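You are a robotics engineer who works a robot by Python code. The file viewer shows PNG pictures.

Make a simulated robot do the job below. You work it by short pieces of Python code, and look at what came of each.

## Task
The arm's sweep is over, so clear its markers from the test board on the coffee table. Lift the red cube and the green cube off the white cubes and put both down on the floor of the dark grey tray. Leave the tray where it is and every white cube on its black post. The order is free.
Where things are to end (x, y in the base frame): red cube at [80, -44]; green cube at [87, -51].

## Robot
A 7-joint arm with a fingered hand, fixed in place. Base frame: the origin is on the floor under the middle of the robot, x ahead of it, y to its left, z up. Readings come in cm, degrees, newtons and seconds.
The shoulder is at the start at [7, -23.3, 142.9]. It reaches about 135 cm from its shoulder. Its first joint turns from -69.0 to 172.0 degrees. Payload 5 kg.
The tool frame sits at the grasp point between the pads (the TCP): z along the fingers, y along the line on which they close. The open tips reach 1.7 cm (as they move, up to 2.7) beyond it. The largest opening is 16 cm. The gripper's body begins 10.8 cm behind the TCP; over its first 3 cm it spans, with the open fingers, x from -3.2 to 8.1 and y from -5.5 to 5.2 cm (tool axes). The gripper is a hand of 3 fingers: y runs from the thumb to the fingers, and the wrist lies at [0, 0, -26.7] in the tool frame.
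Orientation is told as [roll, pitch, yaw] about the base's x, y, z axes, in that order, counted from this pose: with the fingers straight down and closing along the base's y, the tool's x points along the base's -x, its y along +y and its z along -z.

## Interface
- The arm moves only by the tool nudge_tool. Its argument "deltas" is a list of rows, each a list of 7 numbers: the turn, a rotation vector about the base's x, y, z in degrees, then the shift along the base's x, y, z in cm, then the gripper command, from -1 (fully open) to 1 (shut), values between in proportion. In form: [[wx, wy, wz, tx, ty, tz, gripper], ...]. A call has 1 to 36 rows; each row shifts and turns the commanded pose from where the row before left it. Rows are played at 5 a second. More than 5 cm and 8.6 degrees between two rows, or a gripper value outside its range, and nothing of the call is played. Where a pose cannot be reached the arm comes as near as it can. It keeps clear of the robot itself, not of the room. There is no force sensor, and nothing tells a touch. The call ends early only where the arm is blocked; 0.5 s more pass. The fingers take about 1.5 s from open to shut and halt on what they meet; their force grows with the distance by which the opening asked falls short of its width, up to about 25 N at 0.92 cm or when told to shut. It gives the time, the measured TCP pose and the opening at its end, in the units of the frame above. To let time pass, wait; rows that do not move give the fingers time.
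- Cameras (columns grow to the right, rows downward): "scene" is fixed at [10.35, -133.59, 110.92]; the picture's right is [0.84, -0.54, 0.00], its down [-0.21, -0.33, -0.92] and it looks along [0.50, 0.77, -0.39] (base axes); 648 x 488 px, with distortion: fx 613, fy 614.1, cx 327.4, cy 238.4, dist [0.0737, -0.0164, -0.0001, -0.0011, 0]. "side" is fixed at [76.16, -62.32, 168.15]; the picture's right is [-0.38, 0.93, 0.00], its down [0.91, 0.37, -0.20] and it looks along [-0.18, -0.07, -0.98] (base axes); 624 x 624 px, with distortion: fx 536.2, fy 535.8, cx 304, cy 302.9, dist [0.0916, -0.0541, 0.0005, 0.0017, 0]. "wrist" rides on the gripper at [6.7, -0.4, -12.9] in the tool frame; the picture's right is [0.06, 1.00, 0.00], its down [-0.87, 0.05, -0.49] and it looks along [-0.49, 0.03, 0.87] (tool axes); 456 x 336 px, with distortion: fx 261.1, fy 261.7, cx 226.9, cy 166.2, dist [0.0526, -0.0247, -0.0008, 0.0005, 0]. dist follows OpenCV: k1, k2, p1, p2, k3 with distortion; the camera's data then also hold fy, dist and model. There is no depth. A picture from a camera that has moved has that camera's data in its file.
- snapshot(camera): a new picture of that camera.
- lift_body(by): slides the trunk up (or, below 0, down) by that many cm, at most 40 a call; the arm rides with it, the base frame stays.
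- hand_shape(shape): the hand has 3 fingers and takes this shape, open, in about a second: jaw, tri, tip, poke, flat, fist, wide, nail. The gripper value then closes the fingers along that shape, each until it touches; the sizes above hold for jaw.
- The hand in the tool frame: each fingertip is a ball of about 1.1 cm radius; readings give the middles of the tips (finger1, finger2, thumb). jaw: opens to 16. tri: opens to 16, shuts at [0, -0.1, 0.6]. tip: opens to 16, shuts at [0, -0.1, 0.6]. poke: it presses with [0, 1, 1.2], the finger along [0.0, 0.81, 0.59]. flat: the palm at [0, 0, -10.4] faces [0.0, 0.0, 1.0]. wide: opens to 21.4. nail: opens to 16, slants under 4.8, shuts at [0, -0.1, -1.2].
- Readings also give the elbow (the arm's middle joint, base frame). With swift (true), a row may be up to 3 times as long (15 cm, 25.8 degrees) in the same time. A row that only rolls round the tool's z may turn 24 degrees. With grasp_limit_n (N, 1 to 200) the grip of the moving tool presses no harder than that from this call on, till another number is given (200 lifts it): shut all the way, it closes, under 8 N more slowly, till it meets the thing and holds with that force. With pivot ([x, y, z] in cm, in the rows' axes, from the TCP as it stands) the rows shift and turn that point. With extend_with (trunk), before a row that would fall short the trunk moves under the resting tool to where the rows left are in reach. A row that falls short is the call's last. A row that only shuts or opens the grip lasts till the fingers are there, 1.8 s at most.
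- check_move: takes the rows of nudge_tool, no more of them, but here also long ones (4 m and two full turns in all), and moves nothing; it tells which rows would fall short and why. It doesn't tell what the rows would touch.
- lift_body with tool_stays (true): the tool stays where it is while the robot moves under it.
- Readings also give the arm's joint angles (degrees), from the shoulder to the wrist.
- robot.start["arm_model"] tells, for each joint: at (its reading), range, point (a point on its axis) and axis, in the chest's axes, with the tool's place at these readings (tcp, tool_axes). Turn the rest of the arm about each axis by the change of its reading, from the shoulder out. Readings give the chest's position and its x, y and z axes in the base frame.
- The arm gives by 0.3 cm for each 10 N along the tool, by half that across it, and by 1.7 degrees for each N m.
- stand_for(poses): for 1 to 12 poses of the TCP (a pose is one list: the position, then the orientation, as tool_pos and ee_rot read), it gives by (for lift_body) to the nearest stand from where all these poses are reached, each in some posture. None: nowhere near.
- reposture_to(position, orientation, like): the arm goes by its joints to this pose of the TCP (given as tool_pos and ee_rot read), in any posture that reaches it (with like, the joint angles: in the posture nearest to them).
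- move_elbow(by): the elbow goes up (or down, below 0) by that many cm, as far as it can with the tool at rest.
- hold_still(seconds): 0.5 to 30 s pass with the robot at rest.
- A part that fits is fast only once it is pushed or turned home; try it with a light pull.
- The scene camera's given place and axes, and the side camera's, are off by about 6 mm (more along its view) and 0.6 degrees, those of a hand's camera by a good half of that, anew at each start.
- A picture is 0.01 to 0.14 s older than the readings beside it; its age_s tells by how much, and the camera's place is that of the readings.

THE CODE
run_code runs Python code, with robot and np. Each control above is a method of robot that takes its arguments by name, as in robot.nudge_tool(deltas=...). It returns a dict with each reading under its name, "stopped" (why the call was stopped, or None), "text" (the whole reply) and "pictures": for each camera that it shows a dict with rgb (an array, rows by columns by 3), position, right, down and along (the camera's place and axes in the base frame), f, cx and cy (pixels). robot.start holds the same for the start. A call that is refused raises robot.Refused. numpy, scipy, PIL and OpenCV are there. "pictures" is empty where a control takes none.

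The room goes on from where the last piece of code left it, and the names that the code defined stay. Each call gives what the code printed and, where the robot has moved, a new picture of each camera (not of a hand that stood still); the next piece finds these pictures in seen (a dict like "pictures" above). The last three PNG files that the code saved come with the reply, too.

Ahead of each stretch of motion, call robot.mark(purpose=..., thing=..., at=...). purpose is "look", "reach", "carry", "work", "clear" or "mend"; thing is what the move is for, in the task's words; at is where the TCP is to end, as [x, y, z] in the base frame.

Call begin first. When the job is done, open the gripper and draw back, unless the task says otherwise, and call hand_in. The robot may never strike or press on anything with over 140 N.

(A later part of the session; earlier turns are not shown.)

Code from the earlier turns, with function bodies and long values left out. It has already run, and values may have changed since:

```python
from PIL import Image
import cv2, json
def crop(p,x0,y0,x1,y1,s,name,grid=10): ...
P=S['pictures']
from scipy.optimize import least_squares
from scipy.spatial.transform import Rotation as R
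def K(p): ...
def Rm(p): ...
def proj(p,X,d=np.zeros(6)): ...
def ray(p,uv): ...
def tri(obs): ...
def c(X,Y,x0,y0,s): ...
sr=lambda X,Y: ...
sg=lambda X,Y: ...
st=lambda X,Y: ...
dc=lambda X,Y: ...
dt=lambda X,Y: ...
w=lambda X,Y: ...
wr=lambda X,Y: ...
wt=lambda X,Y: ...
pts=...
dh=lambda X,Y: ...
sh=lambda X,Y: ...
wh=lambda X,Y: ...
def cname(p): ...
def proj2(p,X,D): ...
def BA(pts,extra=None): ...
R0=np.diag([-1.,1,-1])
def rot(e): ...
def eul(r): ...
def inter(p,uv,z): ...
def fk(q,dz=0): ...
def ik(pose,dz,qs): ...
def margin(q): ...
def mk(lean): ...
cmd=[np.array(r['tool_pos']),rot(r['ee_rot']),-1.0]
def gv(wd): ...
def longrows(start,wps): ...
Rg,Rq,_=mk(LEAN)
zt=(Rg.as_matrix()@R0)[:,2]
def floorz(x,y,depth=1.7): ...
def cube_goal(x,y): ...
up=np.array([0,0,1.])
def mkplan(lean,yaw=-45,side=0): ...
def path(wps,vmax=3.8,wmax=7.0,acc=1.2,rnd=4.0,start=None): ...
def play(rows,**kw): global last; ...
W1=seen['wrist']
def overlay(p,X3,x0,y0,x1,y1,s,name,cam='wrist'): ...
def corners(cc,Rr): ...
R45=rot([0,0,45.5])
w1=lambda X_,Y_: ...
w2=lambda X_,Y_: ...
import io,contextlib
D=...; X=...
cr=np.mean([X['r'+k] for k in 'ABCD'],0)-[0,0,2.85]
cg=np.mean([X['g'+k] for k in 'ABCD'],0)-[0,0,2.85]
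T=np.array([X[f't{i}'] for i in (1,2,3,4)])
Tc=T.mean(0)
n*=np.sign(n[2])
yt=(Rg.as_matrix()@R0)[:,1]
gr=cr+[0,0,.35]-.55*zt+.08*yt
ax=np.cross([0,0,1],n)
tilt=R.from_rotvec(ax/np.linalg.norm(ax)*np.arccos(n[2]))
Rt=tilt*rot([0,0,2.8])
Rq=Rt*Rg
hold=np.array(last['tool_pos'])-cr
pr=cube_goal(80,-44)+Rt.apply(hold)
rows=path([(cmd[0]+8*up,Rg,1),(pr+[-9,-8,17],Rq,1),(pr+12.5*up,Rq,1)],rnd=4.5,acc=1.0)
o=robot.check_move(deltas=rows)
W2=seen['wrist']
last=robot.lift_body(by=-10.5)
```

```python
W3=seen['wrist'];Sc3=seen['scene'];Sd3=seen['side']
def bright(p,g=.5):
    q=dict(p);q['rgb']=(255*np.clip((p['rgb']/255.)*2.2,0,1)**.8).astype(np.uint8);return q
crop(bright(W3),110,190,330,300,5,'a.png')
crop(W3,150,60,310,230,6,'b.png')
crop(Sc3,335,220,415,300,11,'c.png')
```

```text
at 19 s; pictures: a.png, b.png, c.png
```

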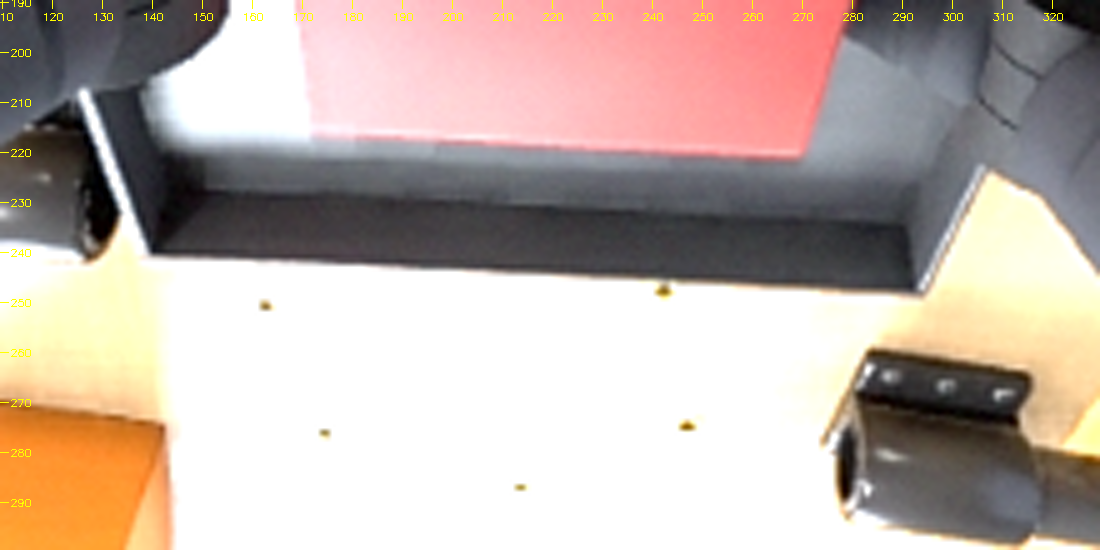

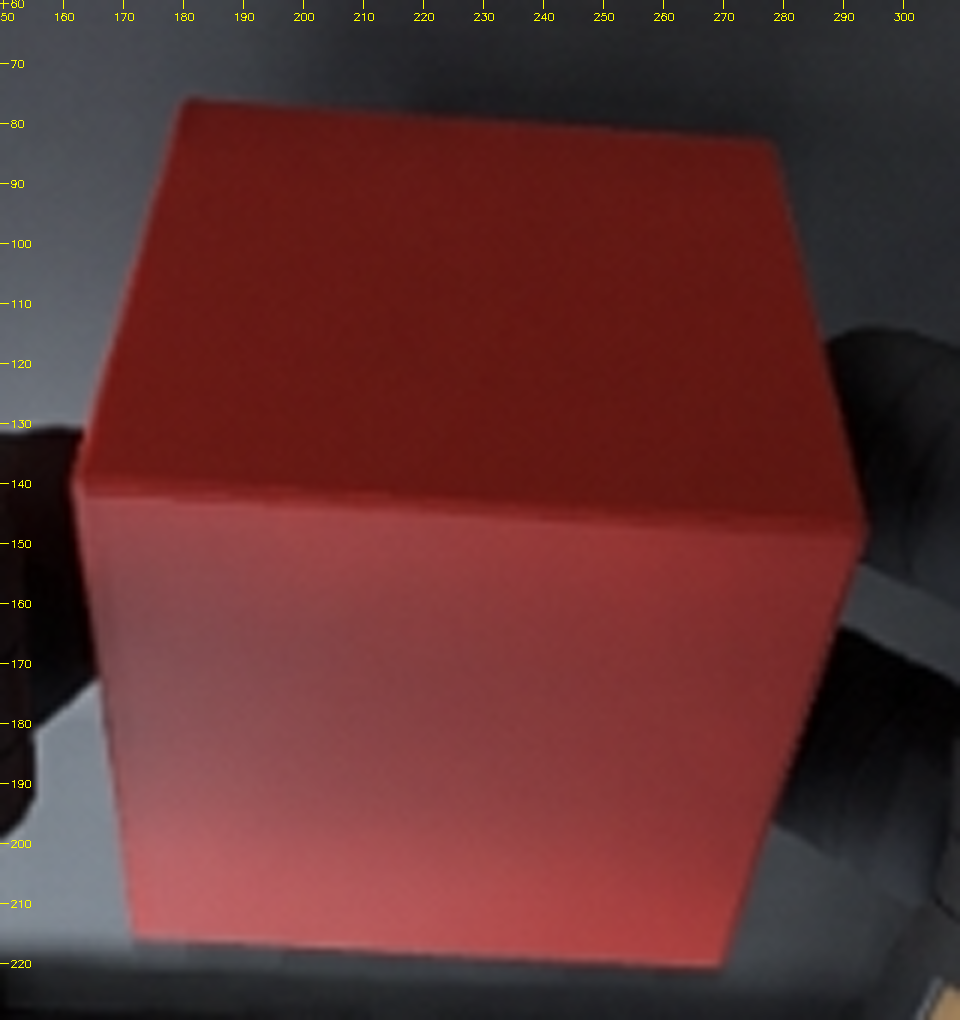

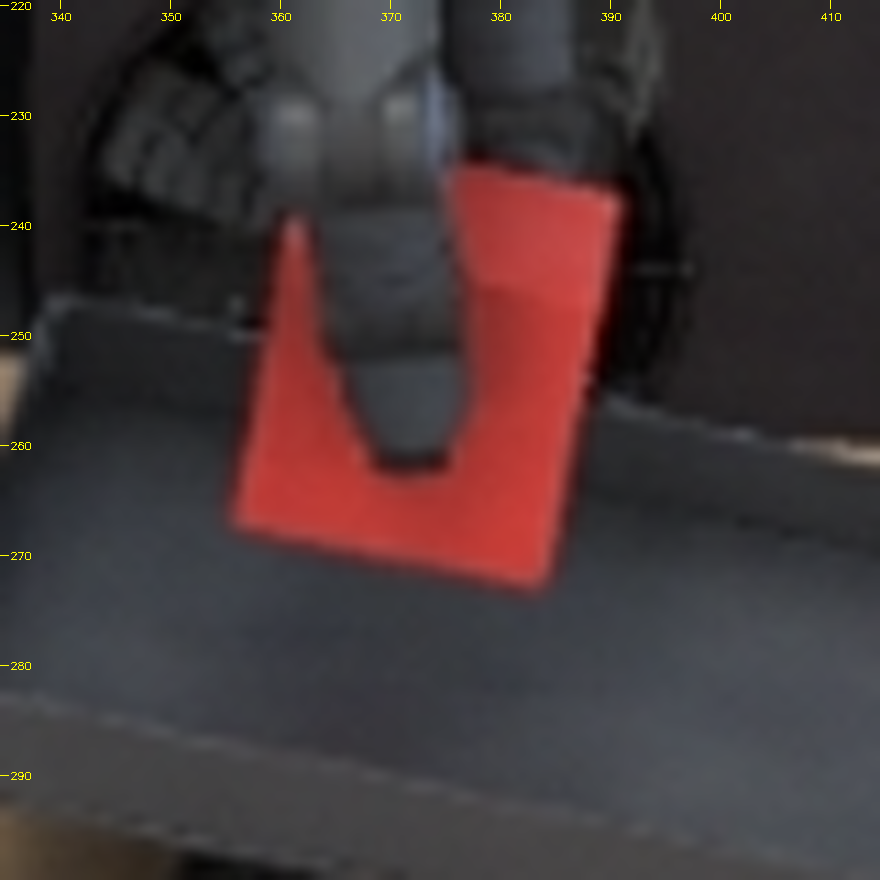

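```python
wa=lambda X_,Y_:(W3,c(X_,Y_,110,190,5)); wb=lambda X_,Y_:(W3,c(X_,Y_,150,60,6)); s3=lambda X_,Y_:(P['scene'],c(X_,Y_,335,220,11))
pts['t4'].append(wa(149,254));pts['t3'].append(wa(924,296))
for k,uv in {'h6':(265,305),'h2':(663,290),'h3':(687,425),'h4':(520,487),'h5':(324,433)}.items(): pts[k].append(wa(*uv))
p2=dict(pts)
# held cube corners: A,B near top (A thumb side), C,D far top, Ab,Bb near bottom, Db
hc={'A':[wb(71,484)],'B':[wb(869,528)],'C':[wb(722,968),s3(627,194)],'D':[wb(133,939)],'Ab':[wb(182,97),s3(229,526)],'Bb':[wb(775,142)],'Db':[s3(546,594)]}
loc={'A':(-1,-1,1),'B':(-1,1,1),'C':(1,1,1),'D':(1,-1,1),'Ab':(-1,-1,-1),'Bb':(-1,1,-1),'Db':(1,-1,-1)}
with contextlib.redirect_stdout(io.StringIO()) as f: D,X=BA(pts)
print('\n'.join(l for l in f.getvalue().split('\n') if l[:1] in 'swth'))
T=np.array([X[f't{i}'] for i in (1,2,3,4)]);Tc=T.mean(0);n=np.linalg.svd(T-Tc)[2][2]; n*=np.sign(n[2]);print(Tc,n)
def fitcube(hc,x0,Rc0):
    def r(x):
        Rc=R.from_rotvec(np.radians(x[3:6]))*Rc0
        return np.concatenate([proj2(p,x[:3]+Rc.apply(np.array(loc[k])*x[6]),D)[0]-uv for k in hc for p,uv in hc[k]]+[[(x[6]-2.84)/.02]])
    s=least_squares(r,np.r_[x0,0,0,0,2.84]);print(s.x.round(2),s.fun.round(1));return s.x[:3],R.from_rotvec(np.radians(s.x[3:6]))*Rc0
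cc,Rc=fitcube(hc,[80,-44,59],tilt*rot([0,0,-41.8]))
print('cube axis',Rc.apply(up),'heights over rim plane',((corners(cc,Rc)-Tc)@n).round(2))
# floor depth from inner corners
ex=(T[2]-T[1]+T[3]-T[0]);ex/=np.linalg.norm(ex);ey=np.cross(n,ex)
def r(x):
    a=X['t4']-x[0]*n-x[1]*ex+x[1]*ey;b=X['t3']-x[0]*n-x[1]*ex-x[1]*ey
    return np.r_[proj2(W3,a,D)[0]-wa(203,192)[1],proj2(W3,b,D)[0]-wa(907,226)[1]]
s=least_squares(r,[1.7,.3]);print(s.x,s.fun)
```

```text
scene [-0.42 -0.33  0.77 -0.32 -0.   -0.44]
side [ 0.39  0.12  0.03  0.1   0.49 -0.34]
wrist [ 0.12 -0.19  0.2  -0.25  0.07 -0.12]
t1 [ 67.6  -45.47  57.06] [[-1.1, -0.1], [0.0, 0.4], [-0.8, 0.1]]
t2 [ 80.15 -31.39  56.14] [[0.2, 0.0], [-0.1, -0.0], [0.3, -0.1]]
t3 [ 99.91 -49.18  52.3 ] [[-0.2, -0.1], [-0.2, 0.1], [-0.0, 0.0], [-0.0, -0.1]]
t4 [ 87.45 -63.09  53.15] [[0.0, 1.0], [0.1, 0.2], [0.7, 0.6], [-0.2, 0.1]]
t1b [ 67.34 -45.33  55.01] [[-0.0, 0.0], [-0.0, 0.0]]
h1 [ 92.97 -59.43  50.21] [[0.2, -0.1], [0.2, -0.1]]
h2 [ 98.69 -56.14  50.2 ] [[0.1, -0.2], [0.1, -0.0], [0.0, -0.0], [0.1, 0.1]]
h3 [104.41 -59.43  50.22] [[0.1, -0.2], [0.2, -0.0], [-0.2, 0.1], [0.2, -0.0]]
h4 [104.39 -66.06  50.24] [[-0.1, -0.0], [0.0, -0.0], [-0.0, 0.1], [0.1, -0.3]]
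h5 [ 98.66 -69.33  50.22] [[0.0, -0.0], [0.1, -0.1], [-0.0, -0.1], [0.0, -0.1]]
h6 [ 92.96 -66.02  50.21] [[0.0, 0.1], [0.0, -0.1], [0.0, -0.0], [-0.1, 0.0]]

[ 83.77708865 -47.28384265  54.6614954 ] [ 0.13877932 -0.06118351  0.98843152]
[ 80.28 -43.64  59.38  -0.68  -0.04  -0.78   2.85] [ 0.  -0.4  0.   0.6 -0.1  0.2 -0.8  0.3  0.3  0.   0.1  0.1  0.6  0.2
 -0.4 -0.3 -0.4 -0.4  0.4]
cube axis [ 0.13884944 -0.04693698  0.98920056] heights over rim plane [1.11 6.81 1.05 6.75 1.16 6.86 1.1  6.8 ]
[1.35750862 0.74943702] [-2.97359707 -0.60845947 -3.07070459  0.27784648]
at 19 s; pictures: none, as the robot has not moved
```

```python
def r(x,th):
    a=X['t4']-x[0]*n-th*ex+x[1]*ey;b=X['t3']-x[0]*n-th*ex-x[2]*ey
    return np.r_[proj2(W3,a,D)[0]-wa(203,192)[1],proj2(W3,b,D)[0]-wa(907,226)[1]]
for th in (.15,.3,.45): s=least_squares(r,[1.7,.3,.3],args=(th,));print(th,s.x.round(2),s.fun.round(1))
q=np.clip(W3['rgb']*3.2,0,255).astype(np.uint8)
s_=2.6
im=cv2.resize(q,None,fx=s_,fy=s_,interpolation=cv2.INTER_CUBIC)
Image.fromarray(im).save('b.png')
for dep,th,col in [(0,0,(255,255,0)),(1.7,.3,(0,255,0))]:
    Q=T-dep*n+th*np.array([ex+ey,ex-ey,-ex-ey,-ex+ey])
    for i in range(4):
        L=Q[i]+np.linspace(0,1,30)[:,None]*(Q[(i+1)%4]-Q[i])
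        for u,v in proj2(W3,L,D):
            if abs(u)<999 and abs(v)<999: cv2.circle(im,(int((u+.5)*s_),int((v+.5)*s_)),1,col,-1)
Image.fromarray(im).save('a.png')
```

```text
0.15 [1.7  0.94 0.19] [ 0.  -0.4 -0.   0.5]
0.3 [1.62 0.98 0.24] [ 0.  -0.5 -0.   0.5]
0.45 [1.53 1.02 0.28] [ 0.  -0.5 -0.   0.5]
at 19 s; pictures: b.png, a.png
```

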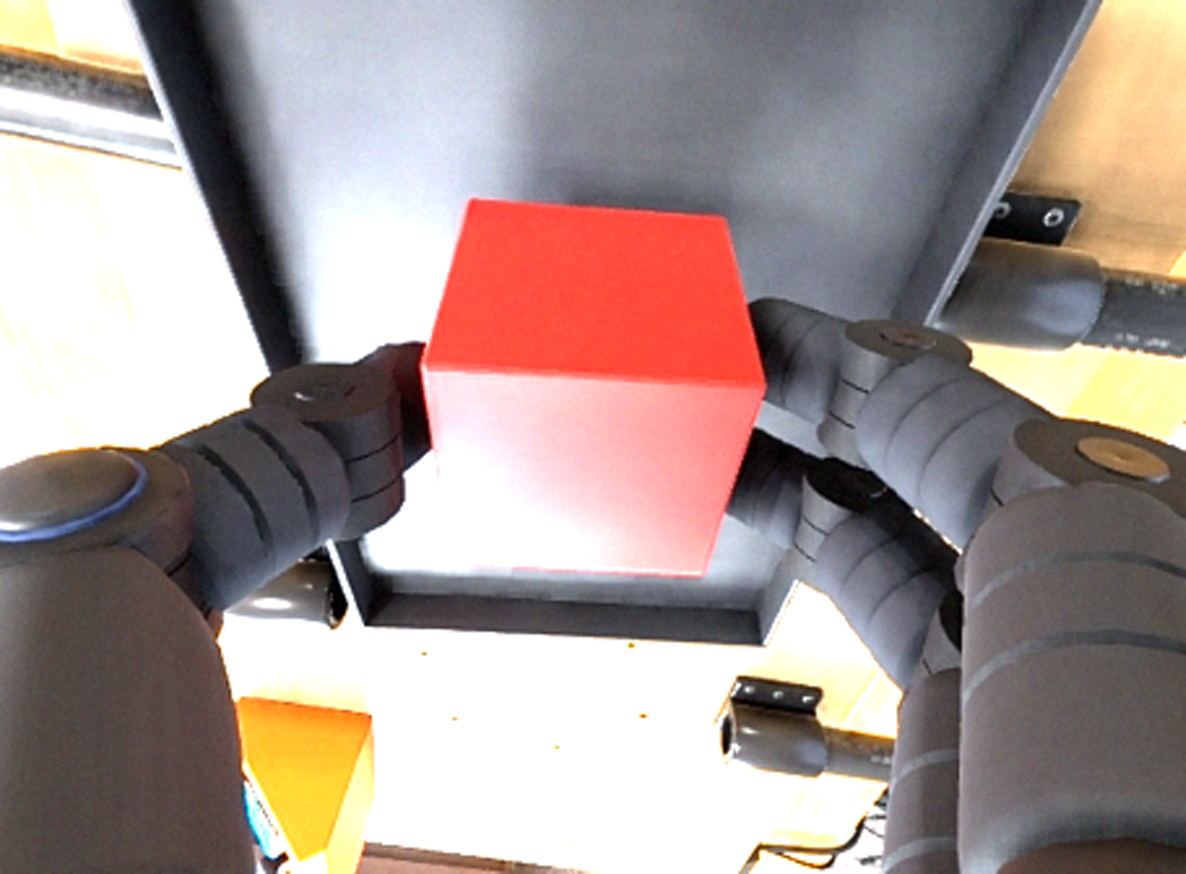

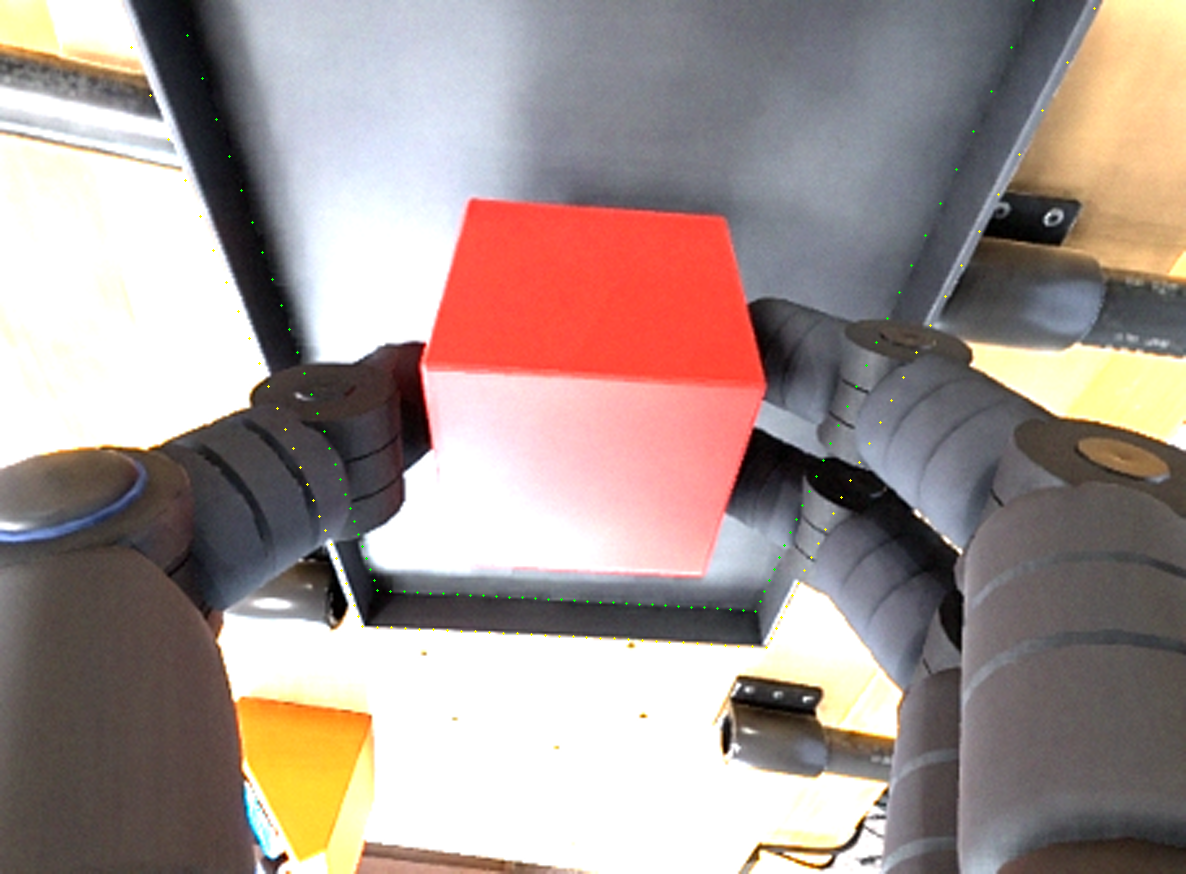

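```python
cmd[0]=np.array(last['tool_pos'])
goal=cube_goal(80,-44); print(goal,goal-cc)
pr=cmd[0]+goal-cc+[0,0,.05]
tcp3=np.array(last['tool_pos'])
rows=path([(pr,cmd[1],1)],vmax=1.0,acc=.35)
o=robot.check_move(deltas=rows);print(o['text'])
if 'every row' in o['text']:
    robot.mark(purpose='carry',thing='red cube',at=[float(v) for v in pr])
    play(rows)
```

```text
[ 80.         -44.          56.55854013] [-0.28166388 -0.36011201 -2.82134765]
every row is in reach
fingertips at the last pose, as now bent (base frame): [[81.3, -40.3, 56.6], [83.4, -42.3, 57.1], [77.3, -46.9, 57.4]]
6 rows; stopped None
time_s: 20.1
tool_pos: [79.79, -44.01, 57.64]
ee_rot: [-3.2, -7.7, -41.5]
grip_width: 5.31
shape: jaw
fingertips: [[1.54, 3.81, 0.54], [-1.56, 3.72, 0.54], [-0.05, -3.7, 0.48]]
joint angles: [-60.1, 142.4, 29.5, 98.7, -50.7, 9.6, 96.0]
elbow: [48.34, -56.41, 120.07]
joints allow a turn about the tool's z of: [80.0, -270.0]
trunk travel left (down, up): [-39.4, 54.6]
chest position: [0.45, -0.41, 100.43]
chest axes: [[1.0, 0.0, -0.0047], [0.0, 1.0, 0.0045], [0.0047, -0.0045, 1.0]]
cmd [ 79.78 -43.98  57.66] [ -3.   -7.8 -41.6]
at 20 s; pictures: scene, wrist, side
```

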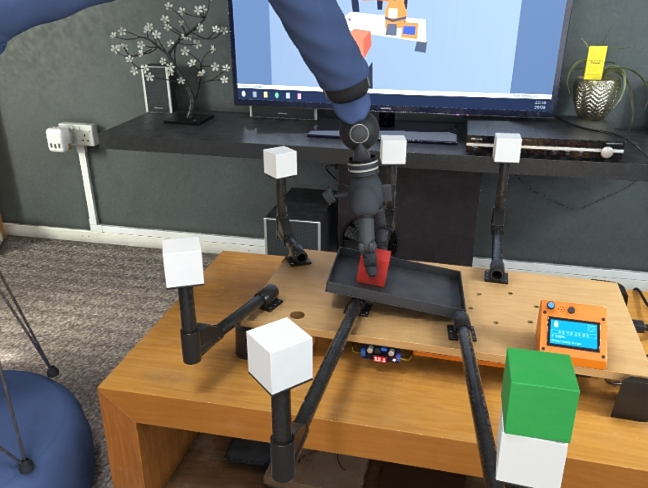

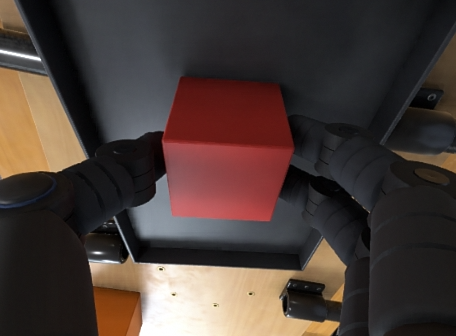

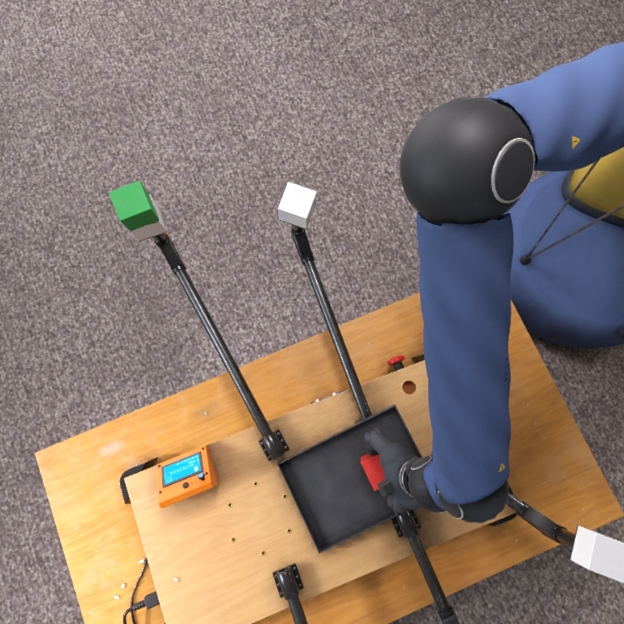

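```python
W4=seen['wrist']
robot.mark(purpose='clear',thing='red cube',at=[float(v) for v in cmd[0]+9*n])
play([[0,0,0,0,0,0,gv(9)]])
gg=cg+[0,0,.35]-.55*zt+.08*yt
pg=cube_goal(87,-51)+Rt.apply(gg+[0,0,.3]-cg)
pl=[(cmd[0]+9*n,Rq,gv(9)),(np.array([62,-84,85.]),Rg,gv(10)),(gg-7.5*zt,Rg,gv(10)),(gg,Rg,gv(9)),(gg+8*up,Rg,1),(pg+[-5,-8,14],Rq,1),(pg+3*up,Rq,1),(pg,Rq,1),(pg+15*n,Rq,0)]
print(robot.check_move(deltas=longrows(cmd,pl))['text'])
```

```text
1 rows; stopped None
time_s: 21.5
tool_pos: [79.88, -43.89, 57.73]
ee_rot: [-3.2, -7.7, -41.5]
grip_width: 8.96
shape: jaw
fingertips: [[1.5, 5.44, 0.54], [-1.46, 5.48, 0.59], [-0.02, -5.68, 0.45]]
joint angles: [-60.1, 142.3, 29.4, 98.8, -50.6, 9.5, 96.0]
elbow: [48.2, -56.28, 120.12]
joints allow a turn about the tool's z of: [80.0, -270.0]
trunk travel left (down, up): [-39.4, 54.6]
chest position: [0.45, -0.4, 100.43]
chest axes: [[1.0, 0.0, -0.0046], [0.0, 1.0, 0.0045], [0.0046, -0.0045, 1.0]]
cmd [ 79.78 -43.98  57.66] [ -3.   -7.8 -41.6]
every row is in reach
fingertips at the last pose, as now bent (base frame): [[91.8, -46.9, 70.1], [94.1, -48.8, 70.5], [85.5, -56.2, 71.0]]
at 22 s; pictures: scene, wrist, side
```

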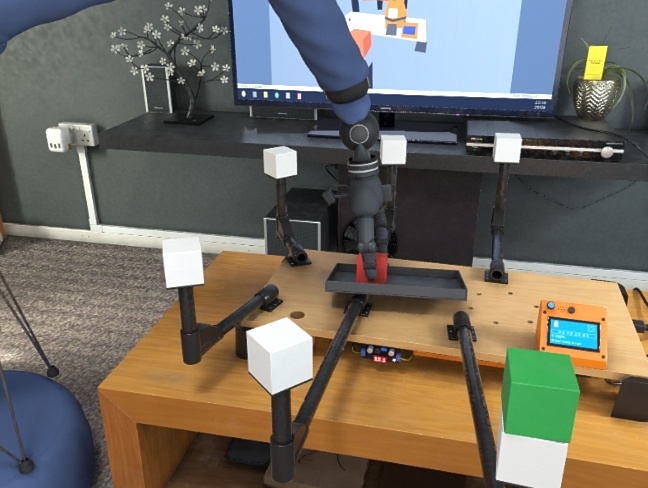

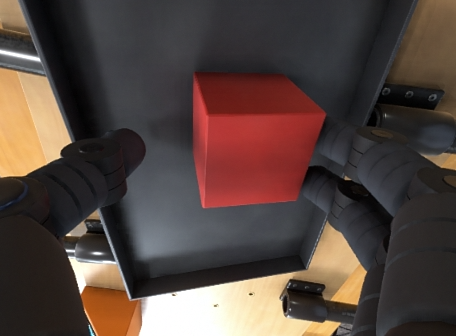

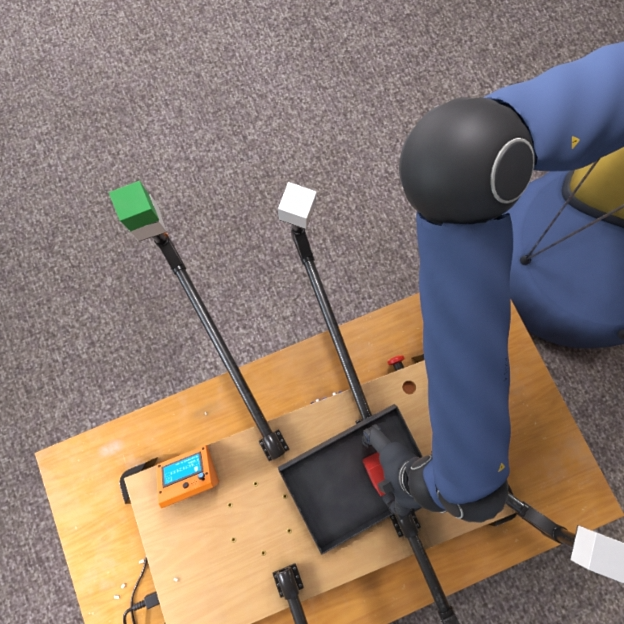

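```python
A5=dict(seen)
B5={k:robot.snapshot(camera=k)['pictures'][k] for k in ('scene','wrist','side')}
for k in B5: print(k,np.abs(cv2.GaussianBlur(B5[k]['rgb'].astype(float)-A5[k]['rgb'],(0,0),1.5)).max())
crop(bright(B5['scene']),310,230,490,340,6,'a.png')
crop(bright(B5['side']),260,390,460,570,5,'b.png')
q=dict(B5['wrist']);q['rgb']=np.clip(q['rgb']*2.,0,255).astype(np.uint8)
crop(q,0,0,456,336,3,'c.png',grid=20)
```

```text
scene 1.6154713299991652
wrist 8.877101097786285
side 1.5546153343583138
at 22 s; pictures: a.png, b.png, c.png
```

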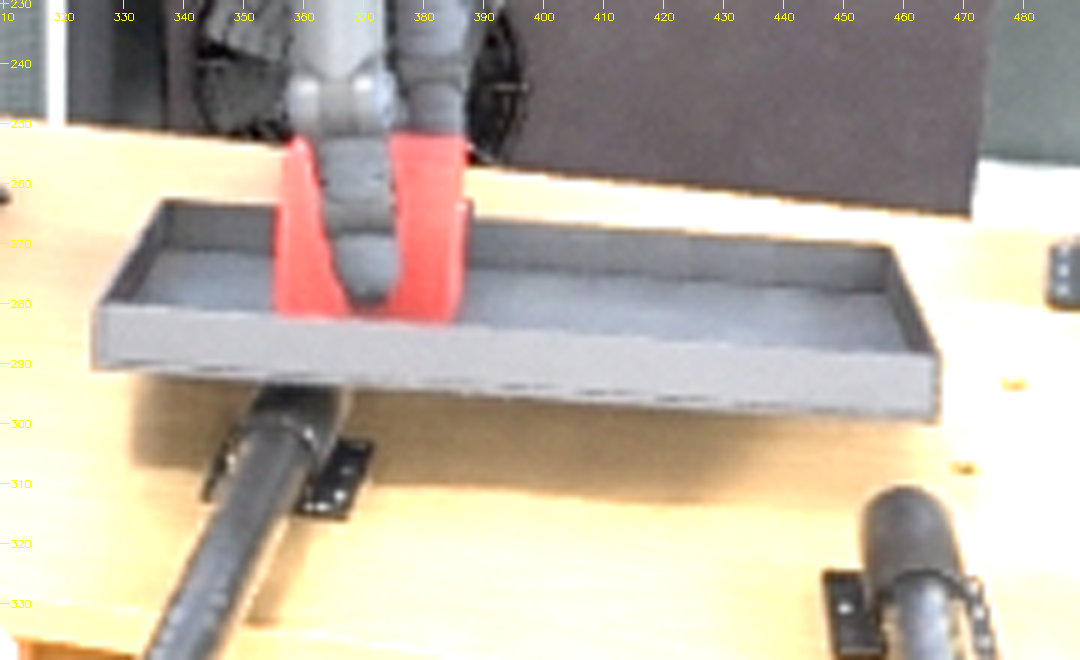

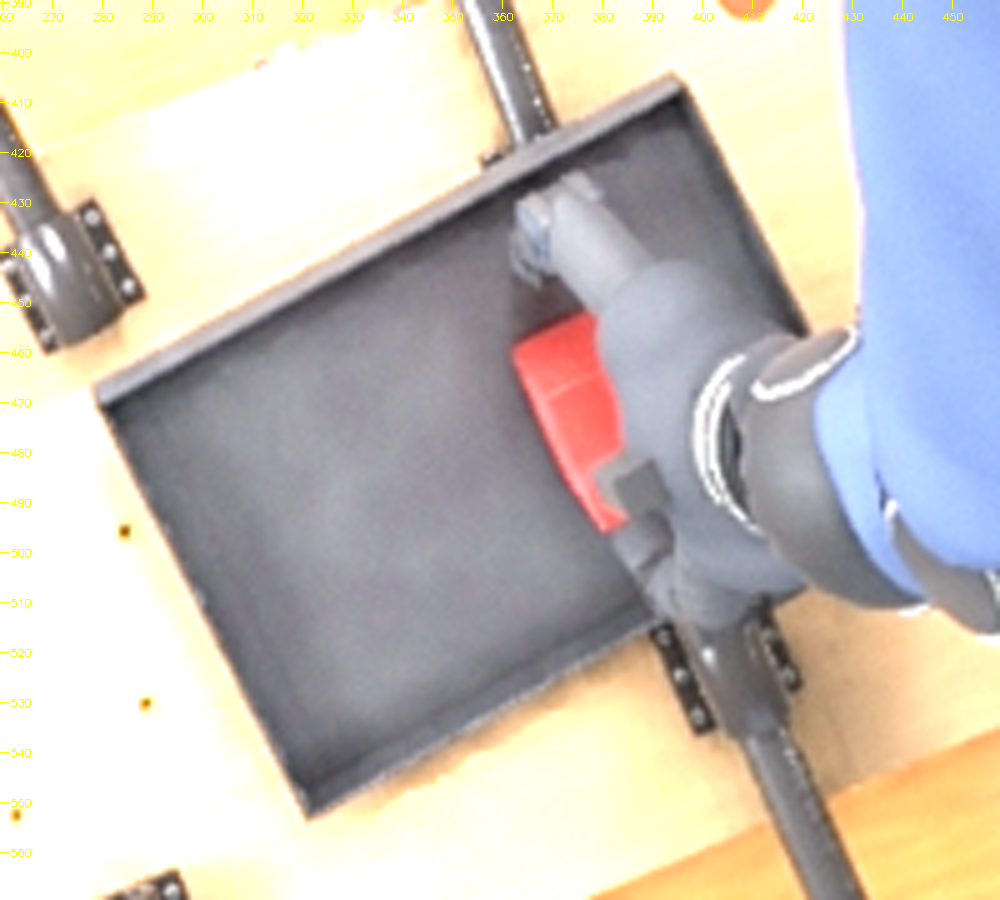

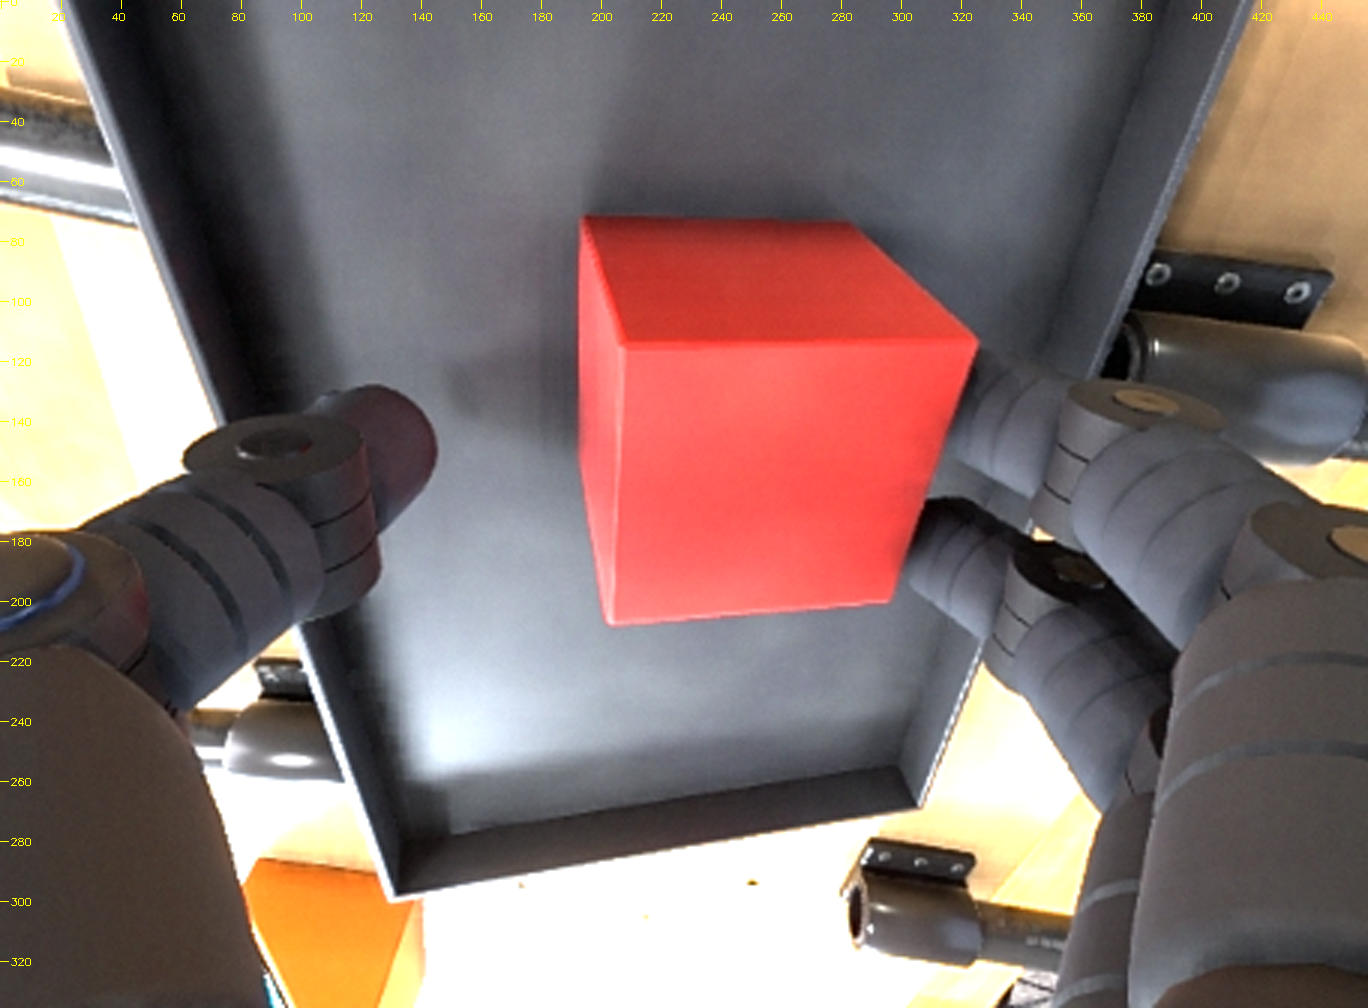

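```python
W5=B5['wrist']; w5=lambda X_,Y_:(W5,c(X_,Y_,0,0,3))
T0=T.copy();n0=n.copy()
Rtr0=np.array([ex,ey,n0]).T; Tl=(T0-Tc)@Rtr0; print(Tl.round(2))
hx,hy=np.abs(Tl[:,0]).mean(),np.abs(Tl[:,1]).mean()
tl={'t1':(-hx,-hy,0),'t2':(-hx,hy,0),'t3':(hx,hy,0),'t4':(hx,-hy,0)}
for k in list(tl): tl[k+'b']=(*tl[k][:2],-2.05)
def fittray(ob):
    def r(x):
        M=R.from_rotvec(np.radians(x[3:])).as_matrix()@Rtr0
        return np.concatenate([proj2(p,x[:3]+M@tl[k],D)[0]-uv for k in ob for p,uv in ob[k]])
    s=least_squares(r,np.r_[Tc,0,0,0]);print(s.x.round(2),s.fun.round(1))
    M=R.from_rotvec(np.radians(s.x[3:])).as_matrix()@Rtr0
    for k in tl: print(k,(s.x[:3]+M@tl[k]).round(2))
    print('n',M[:,2].round(3),np.degrees(np.arccos(M[2,2])))
    return s.x[:3],M
Tc1,M1=fittray({'t1':[st(97,304),dt(682,86)],'t1b':[st(93,369),dt(672,72)],'t2':[st(163,200)],'t3':[st(892,244),dt(309,819),w5(921,808)],'t4':[st(941,354),dt(101,406),w5(394,898)],'t4b':[st(938,421),dt(94,386)]})
for k in tl: print('before',k,(Tc+Rtr0@tl[k]).round(2))
hc={'A':[w5(625,344)],'B':[w5(979,341)],'C':[w5(891,601),st(467,134)],'D':[w5(610,626),dt(545,399)],'Ab':[w5(582,215)],'Bb':[w5(848,222)],'Db':[dt(512,349)]}
cc1,Rc1=fitcube(hc,[81,-43,56],R.from_matrix(M1));print(Rc1.apply(up),((corners(cc1,Rc1)-Tc1)@M1[:,2]).round(2),(cc1-Tc1)@M1)
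Mt=rot(last['ee_rot']).as_matrix()@R0
for f in last['fingertips']:
    F=np.array(last['tool_pos'])+Mt@f; print(F.round(2),'in cube',Rc1.inv().apply(F-cc1).round(2),'in tray',((F-Tc1)@M1).round(2))
```

```text
[[-13.47  -9.44   0.02]
 [-13.37   9.44  -0.02]
 [ 13.5    9.35   0.02]
 [ 13.35  -9.35  -0.02]]
[ 83.85 -46.76  54.55 -14.92   1.87   1.92] [-0.3  0.2  1.1 -0.5  0.  -0.3  0.1  0.1 -0.3  0.3  0.2  0.1 -0.2  0.5
  0.6 -0.2  0.2  0.8 -0.9 -0.4 -0.   0.5 -0.   0.2 -0.3  0.1]
t1 [ 67.76 -44.86  56.97]
t2 [ 79.61 -31.14  52.06]
t3 [ 99.94 -48.66  52.13]
t4 [ 88.09 -62.39  57.04]
t1b [ 67.41 -45.27  54.99]
t2b [ 79.26 -31.54  50.08]
t3b [ 99.6  -49.07  50.15]
t4b [ 87.75 -62.8   55.06]
n [0.169 0.2   0.965] 15.154501007469543
before t1 [ 67.67 -45.47  57.04]
before t2 [ 80.08 -31.39  56.16]
before t3 [ 99.89 -49.1   52.29]
before t4 [ 87.47 -63.17  53.16]
before t1b [ 67.38 -45.35  55.01]
before t2b [ 79.8  -31.27  54.14]
before t3b [ 99.6  -48.97  50.26]
before t4b [ 87.19 -63.05  51.13]
[ 80.4  -43.    55.56  -0.82  -0.53  -2.52   2.84] [-0.3  0.3  0.6 -0.2 -0.1  0.1 -0.5  1.2  0.1 -0.2  0.3 -1.  -0.1  0.4
  0.1  0.2 -0.1 -0.5 -0. ]
[0.16864891 0.20614783 0.96387791] [-1.71  3.99 -1.74  3.96 -1.68  4.02 -1.71  3.99] [-5.06778704  0.30283769  1.14093808]
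[ 82.43 -38.93  56.69] in cube [-1.29  3.89  2.28] in tray [-6.18  4.26  3.39]
[ 84.66 -40.85  57.04] in cube [1.66 3.94 2.59] in tray [-3.24  4.17  3.72]
[ 76.13 -48.18  57.6 ] in cube [ 0.48 -6.99  0.18] in tray [-4.91 -6.7   1.36]
at 22 s; pictures: none, as the robot has not moved
```

```python
ytq=Mt[:,1]; n1=M1[:,2]
p0=cmd[0].copy()
wps=[(p0+1.3*ytq+.7*up,Rq,gv(9.6)),(p0+1.3*ytq+10*up,Rq,gv(10)),(np.array([62,-84,85.]),Rg,gv(10)),(gg-7.5*zt,Rg,gv(10))]
rows=path(wps,acc=.9,rnd=5)
o=robot.check_move(deltas=rows);print(o['text'],len(rows));print(np.round(np.array(rows)[:6,3:],2))
if 'every row' in o['text']:
    robot.mark(purpose='reach',thing='green cube',at=[float(v) for v in gg])
    play(rows)
```

```text
every row is in reach
fingertips at the last pose, as now bent (base frame): [[54.6, -97.6, 82.1], [56.6, -99.6, 82.9], [47.7, -106.5, 82.6]] 25
[[ 0.32  0.36  0.23 -0.15]
 [ 0.41  0.46  1.2  -0.19]
 [ 0.12  0.14  2.3  -0.22]
 [-0.05 -0.14  3.19 -0.23]
 [-0.75 -1.66  3.21 -0.25]
 [-1.35 -2.96  1.82 -0.25]]
25 rows; stopped None
time_s: 26.8
tool_pos: [51.7, -102.49, 83.15]
ee_rot: [-0.3, -15.7, -44.6]
grip_width: 9.89
shape: jaw
fingertips: [[1.5, 6.02, 0.64], [-1.47, 6.0, 0.65], [0.01, -6.19, 0.5]]
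joint angles: [10.0, 115.2, -25.9, 81.0, -65.0, 17.5, 35.7]
elbow: [6.35, -74.88, 122.91]
joints allow a turn about the tool's z of: [140.0, -260.0]
trunk travel left (down, up): [-39.4, 54.6]
chest position: [0.19, -0.76, 100.24]
chest axes: [[1.0, 0.0, -0.0018], [0.0, 1.0, 0.0071], [0.0018, -0.0071, 1.0]]
cmd [  51.56 -102.42   83.15] [  0. -16. -45.]
at 27 s; pictures: scene, wrist, side
```

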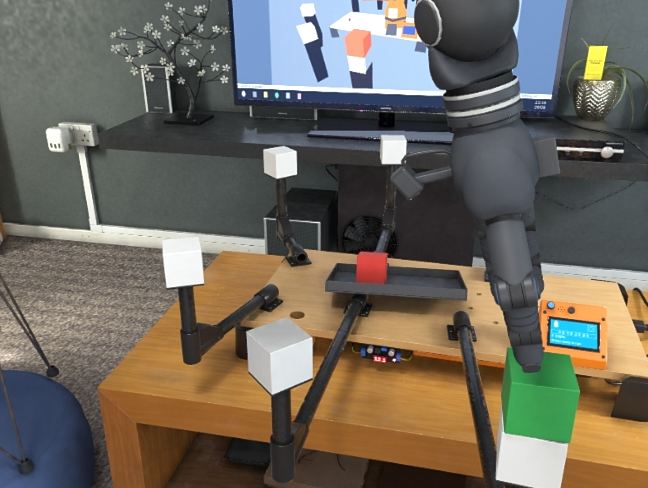

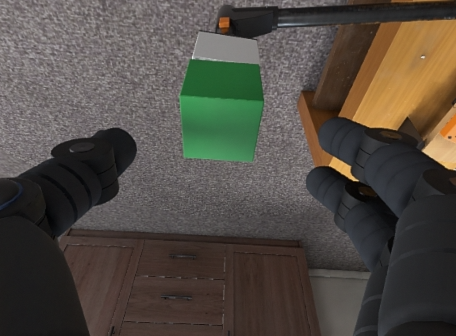

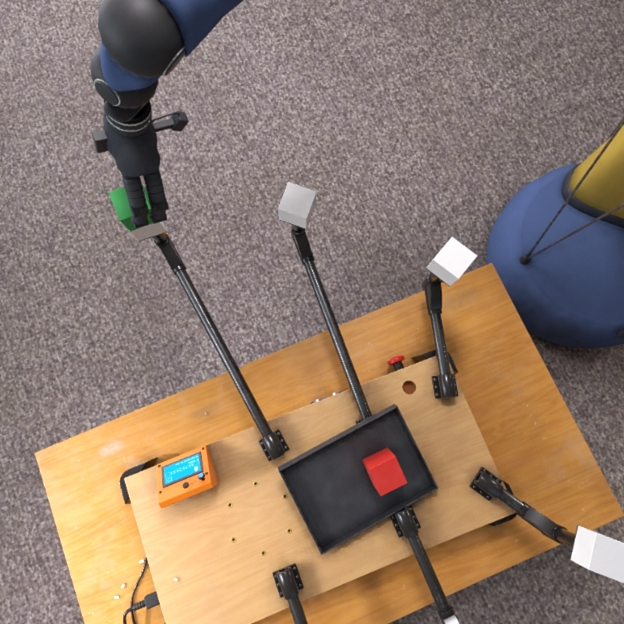

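```python
W6=seen['wrist'];A6=dict(seen)
overlay(W6,corners(cg,R45),160,30,300,175,6,'a.png')
crop(bright(A6['side']),260,390,460,570,5,'b.png')
crop(bright(A6['scene']),310,230,490,340,6,'c.png')
```

```text
at 27 s; pictures: a.png, b.png, c.png
```

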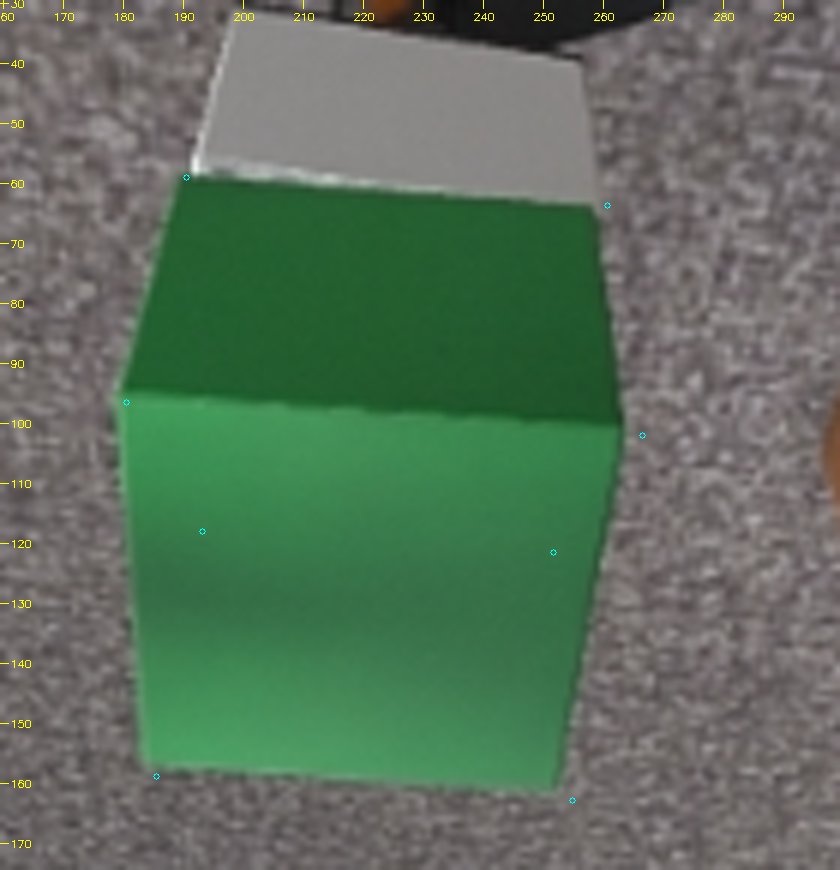

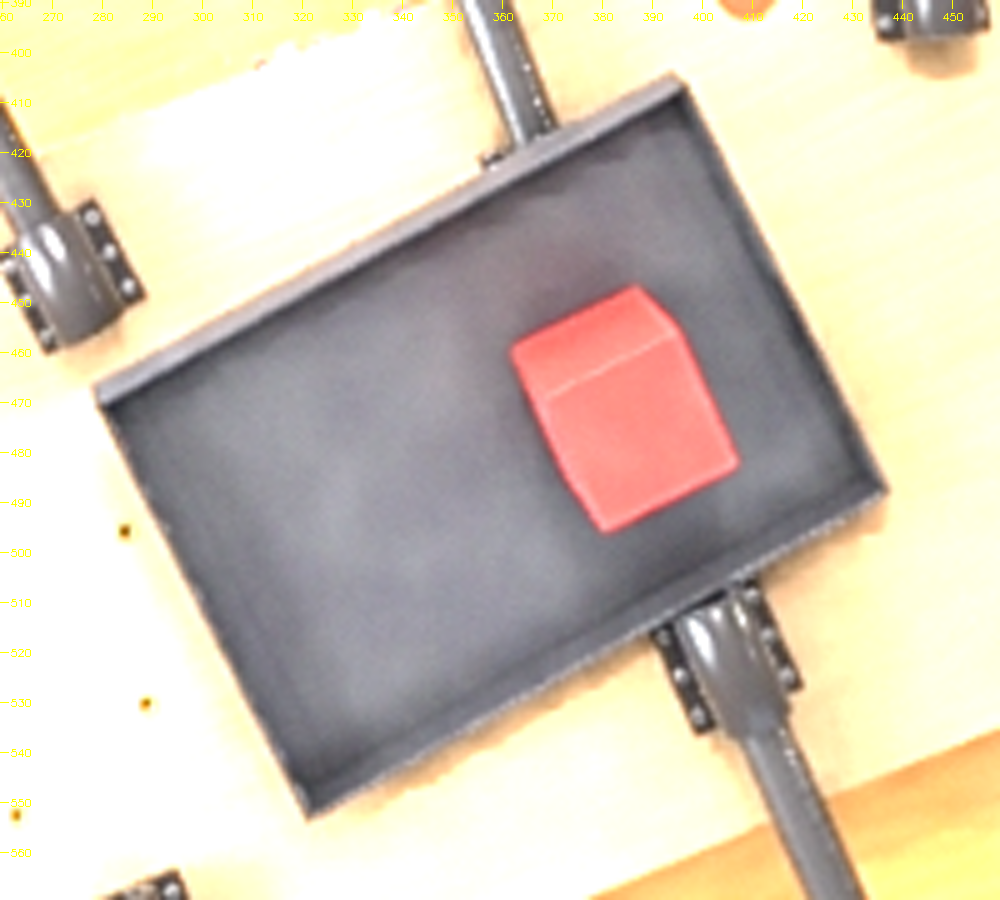

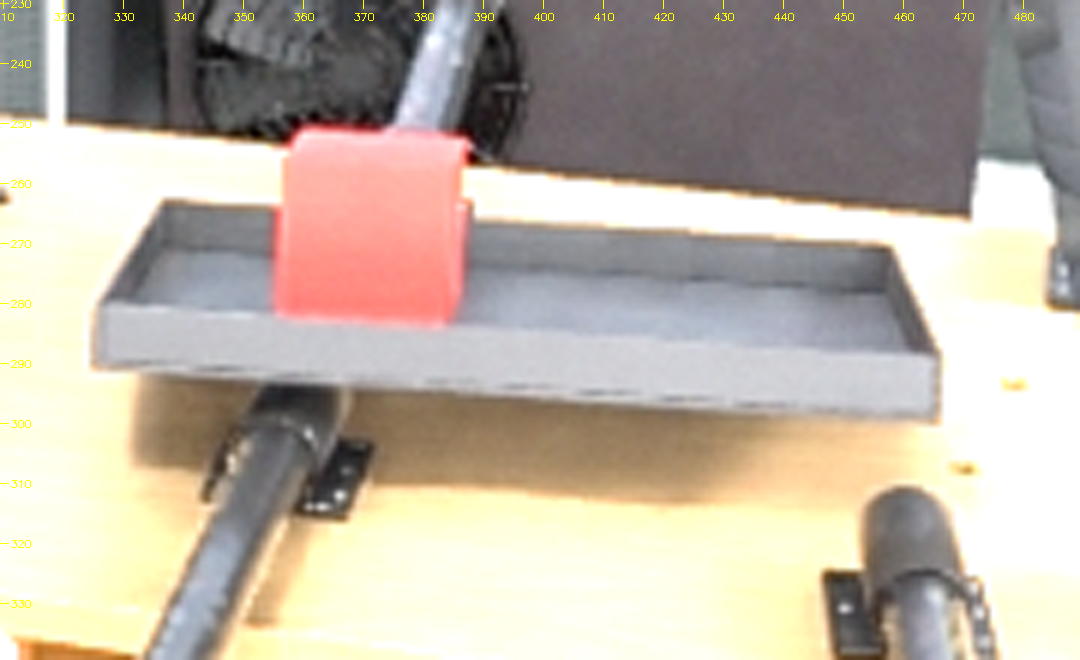

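```python
crop(bright(A6['scene']),330,280,490,345,8,'a.png')
ims=[]
for p,box in [(W2,(300,30,400,110)),(W3,(356,60,456,140)),(W4,(356,75,456,155)),(W5,(356,75,456,155))]:
    crop(bright(p),*box,6,'t.png');ims.append(np.array(Image.open('t.png')))
Image.fromarray(np.vstack([np.hstack(ims[:2]),np.hstack(ims[2:])])).save('b.png')
ims=[]
for p,box in [(A6['side'],(250,420,300,470)),(A6['side'],(380,495,430,545)),(P['side'],(380,495,430,545))]:
    crop(bright(p),*box,9,'t.png');ims.append(np.array(Image.open('t.png')))
Image.fromarray(np.hstack(ims)).save('c.png')
import os;os.remove('t.png')
```

```text
at 27 s; pictures: a.png, b.png, c.png
```

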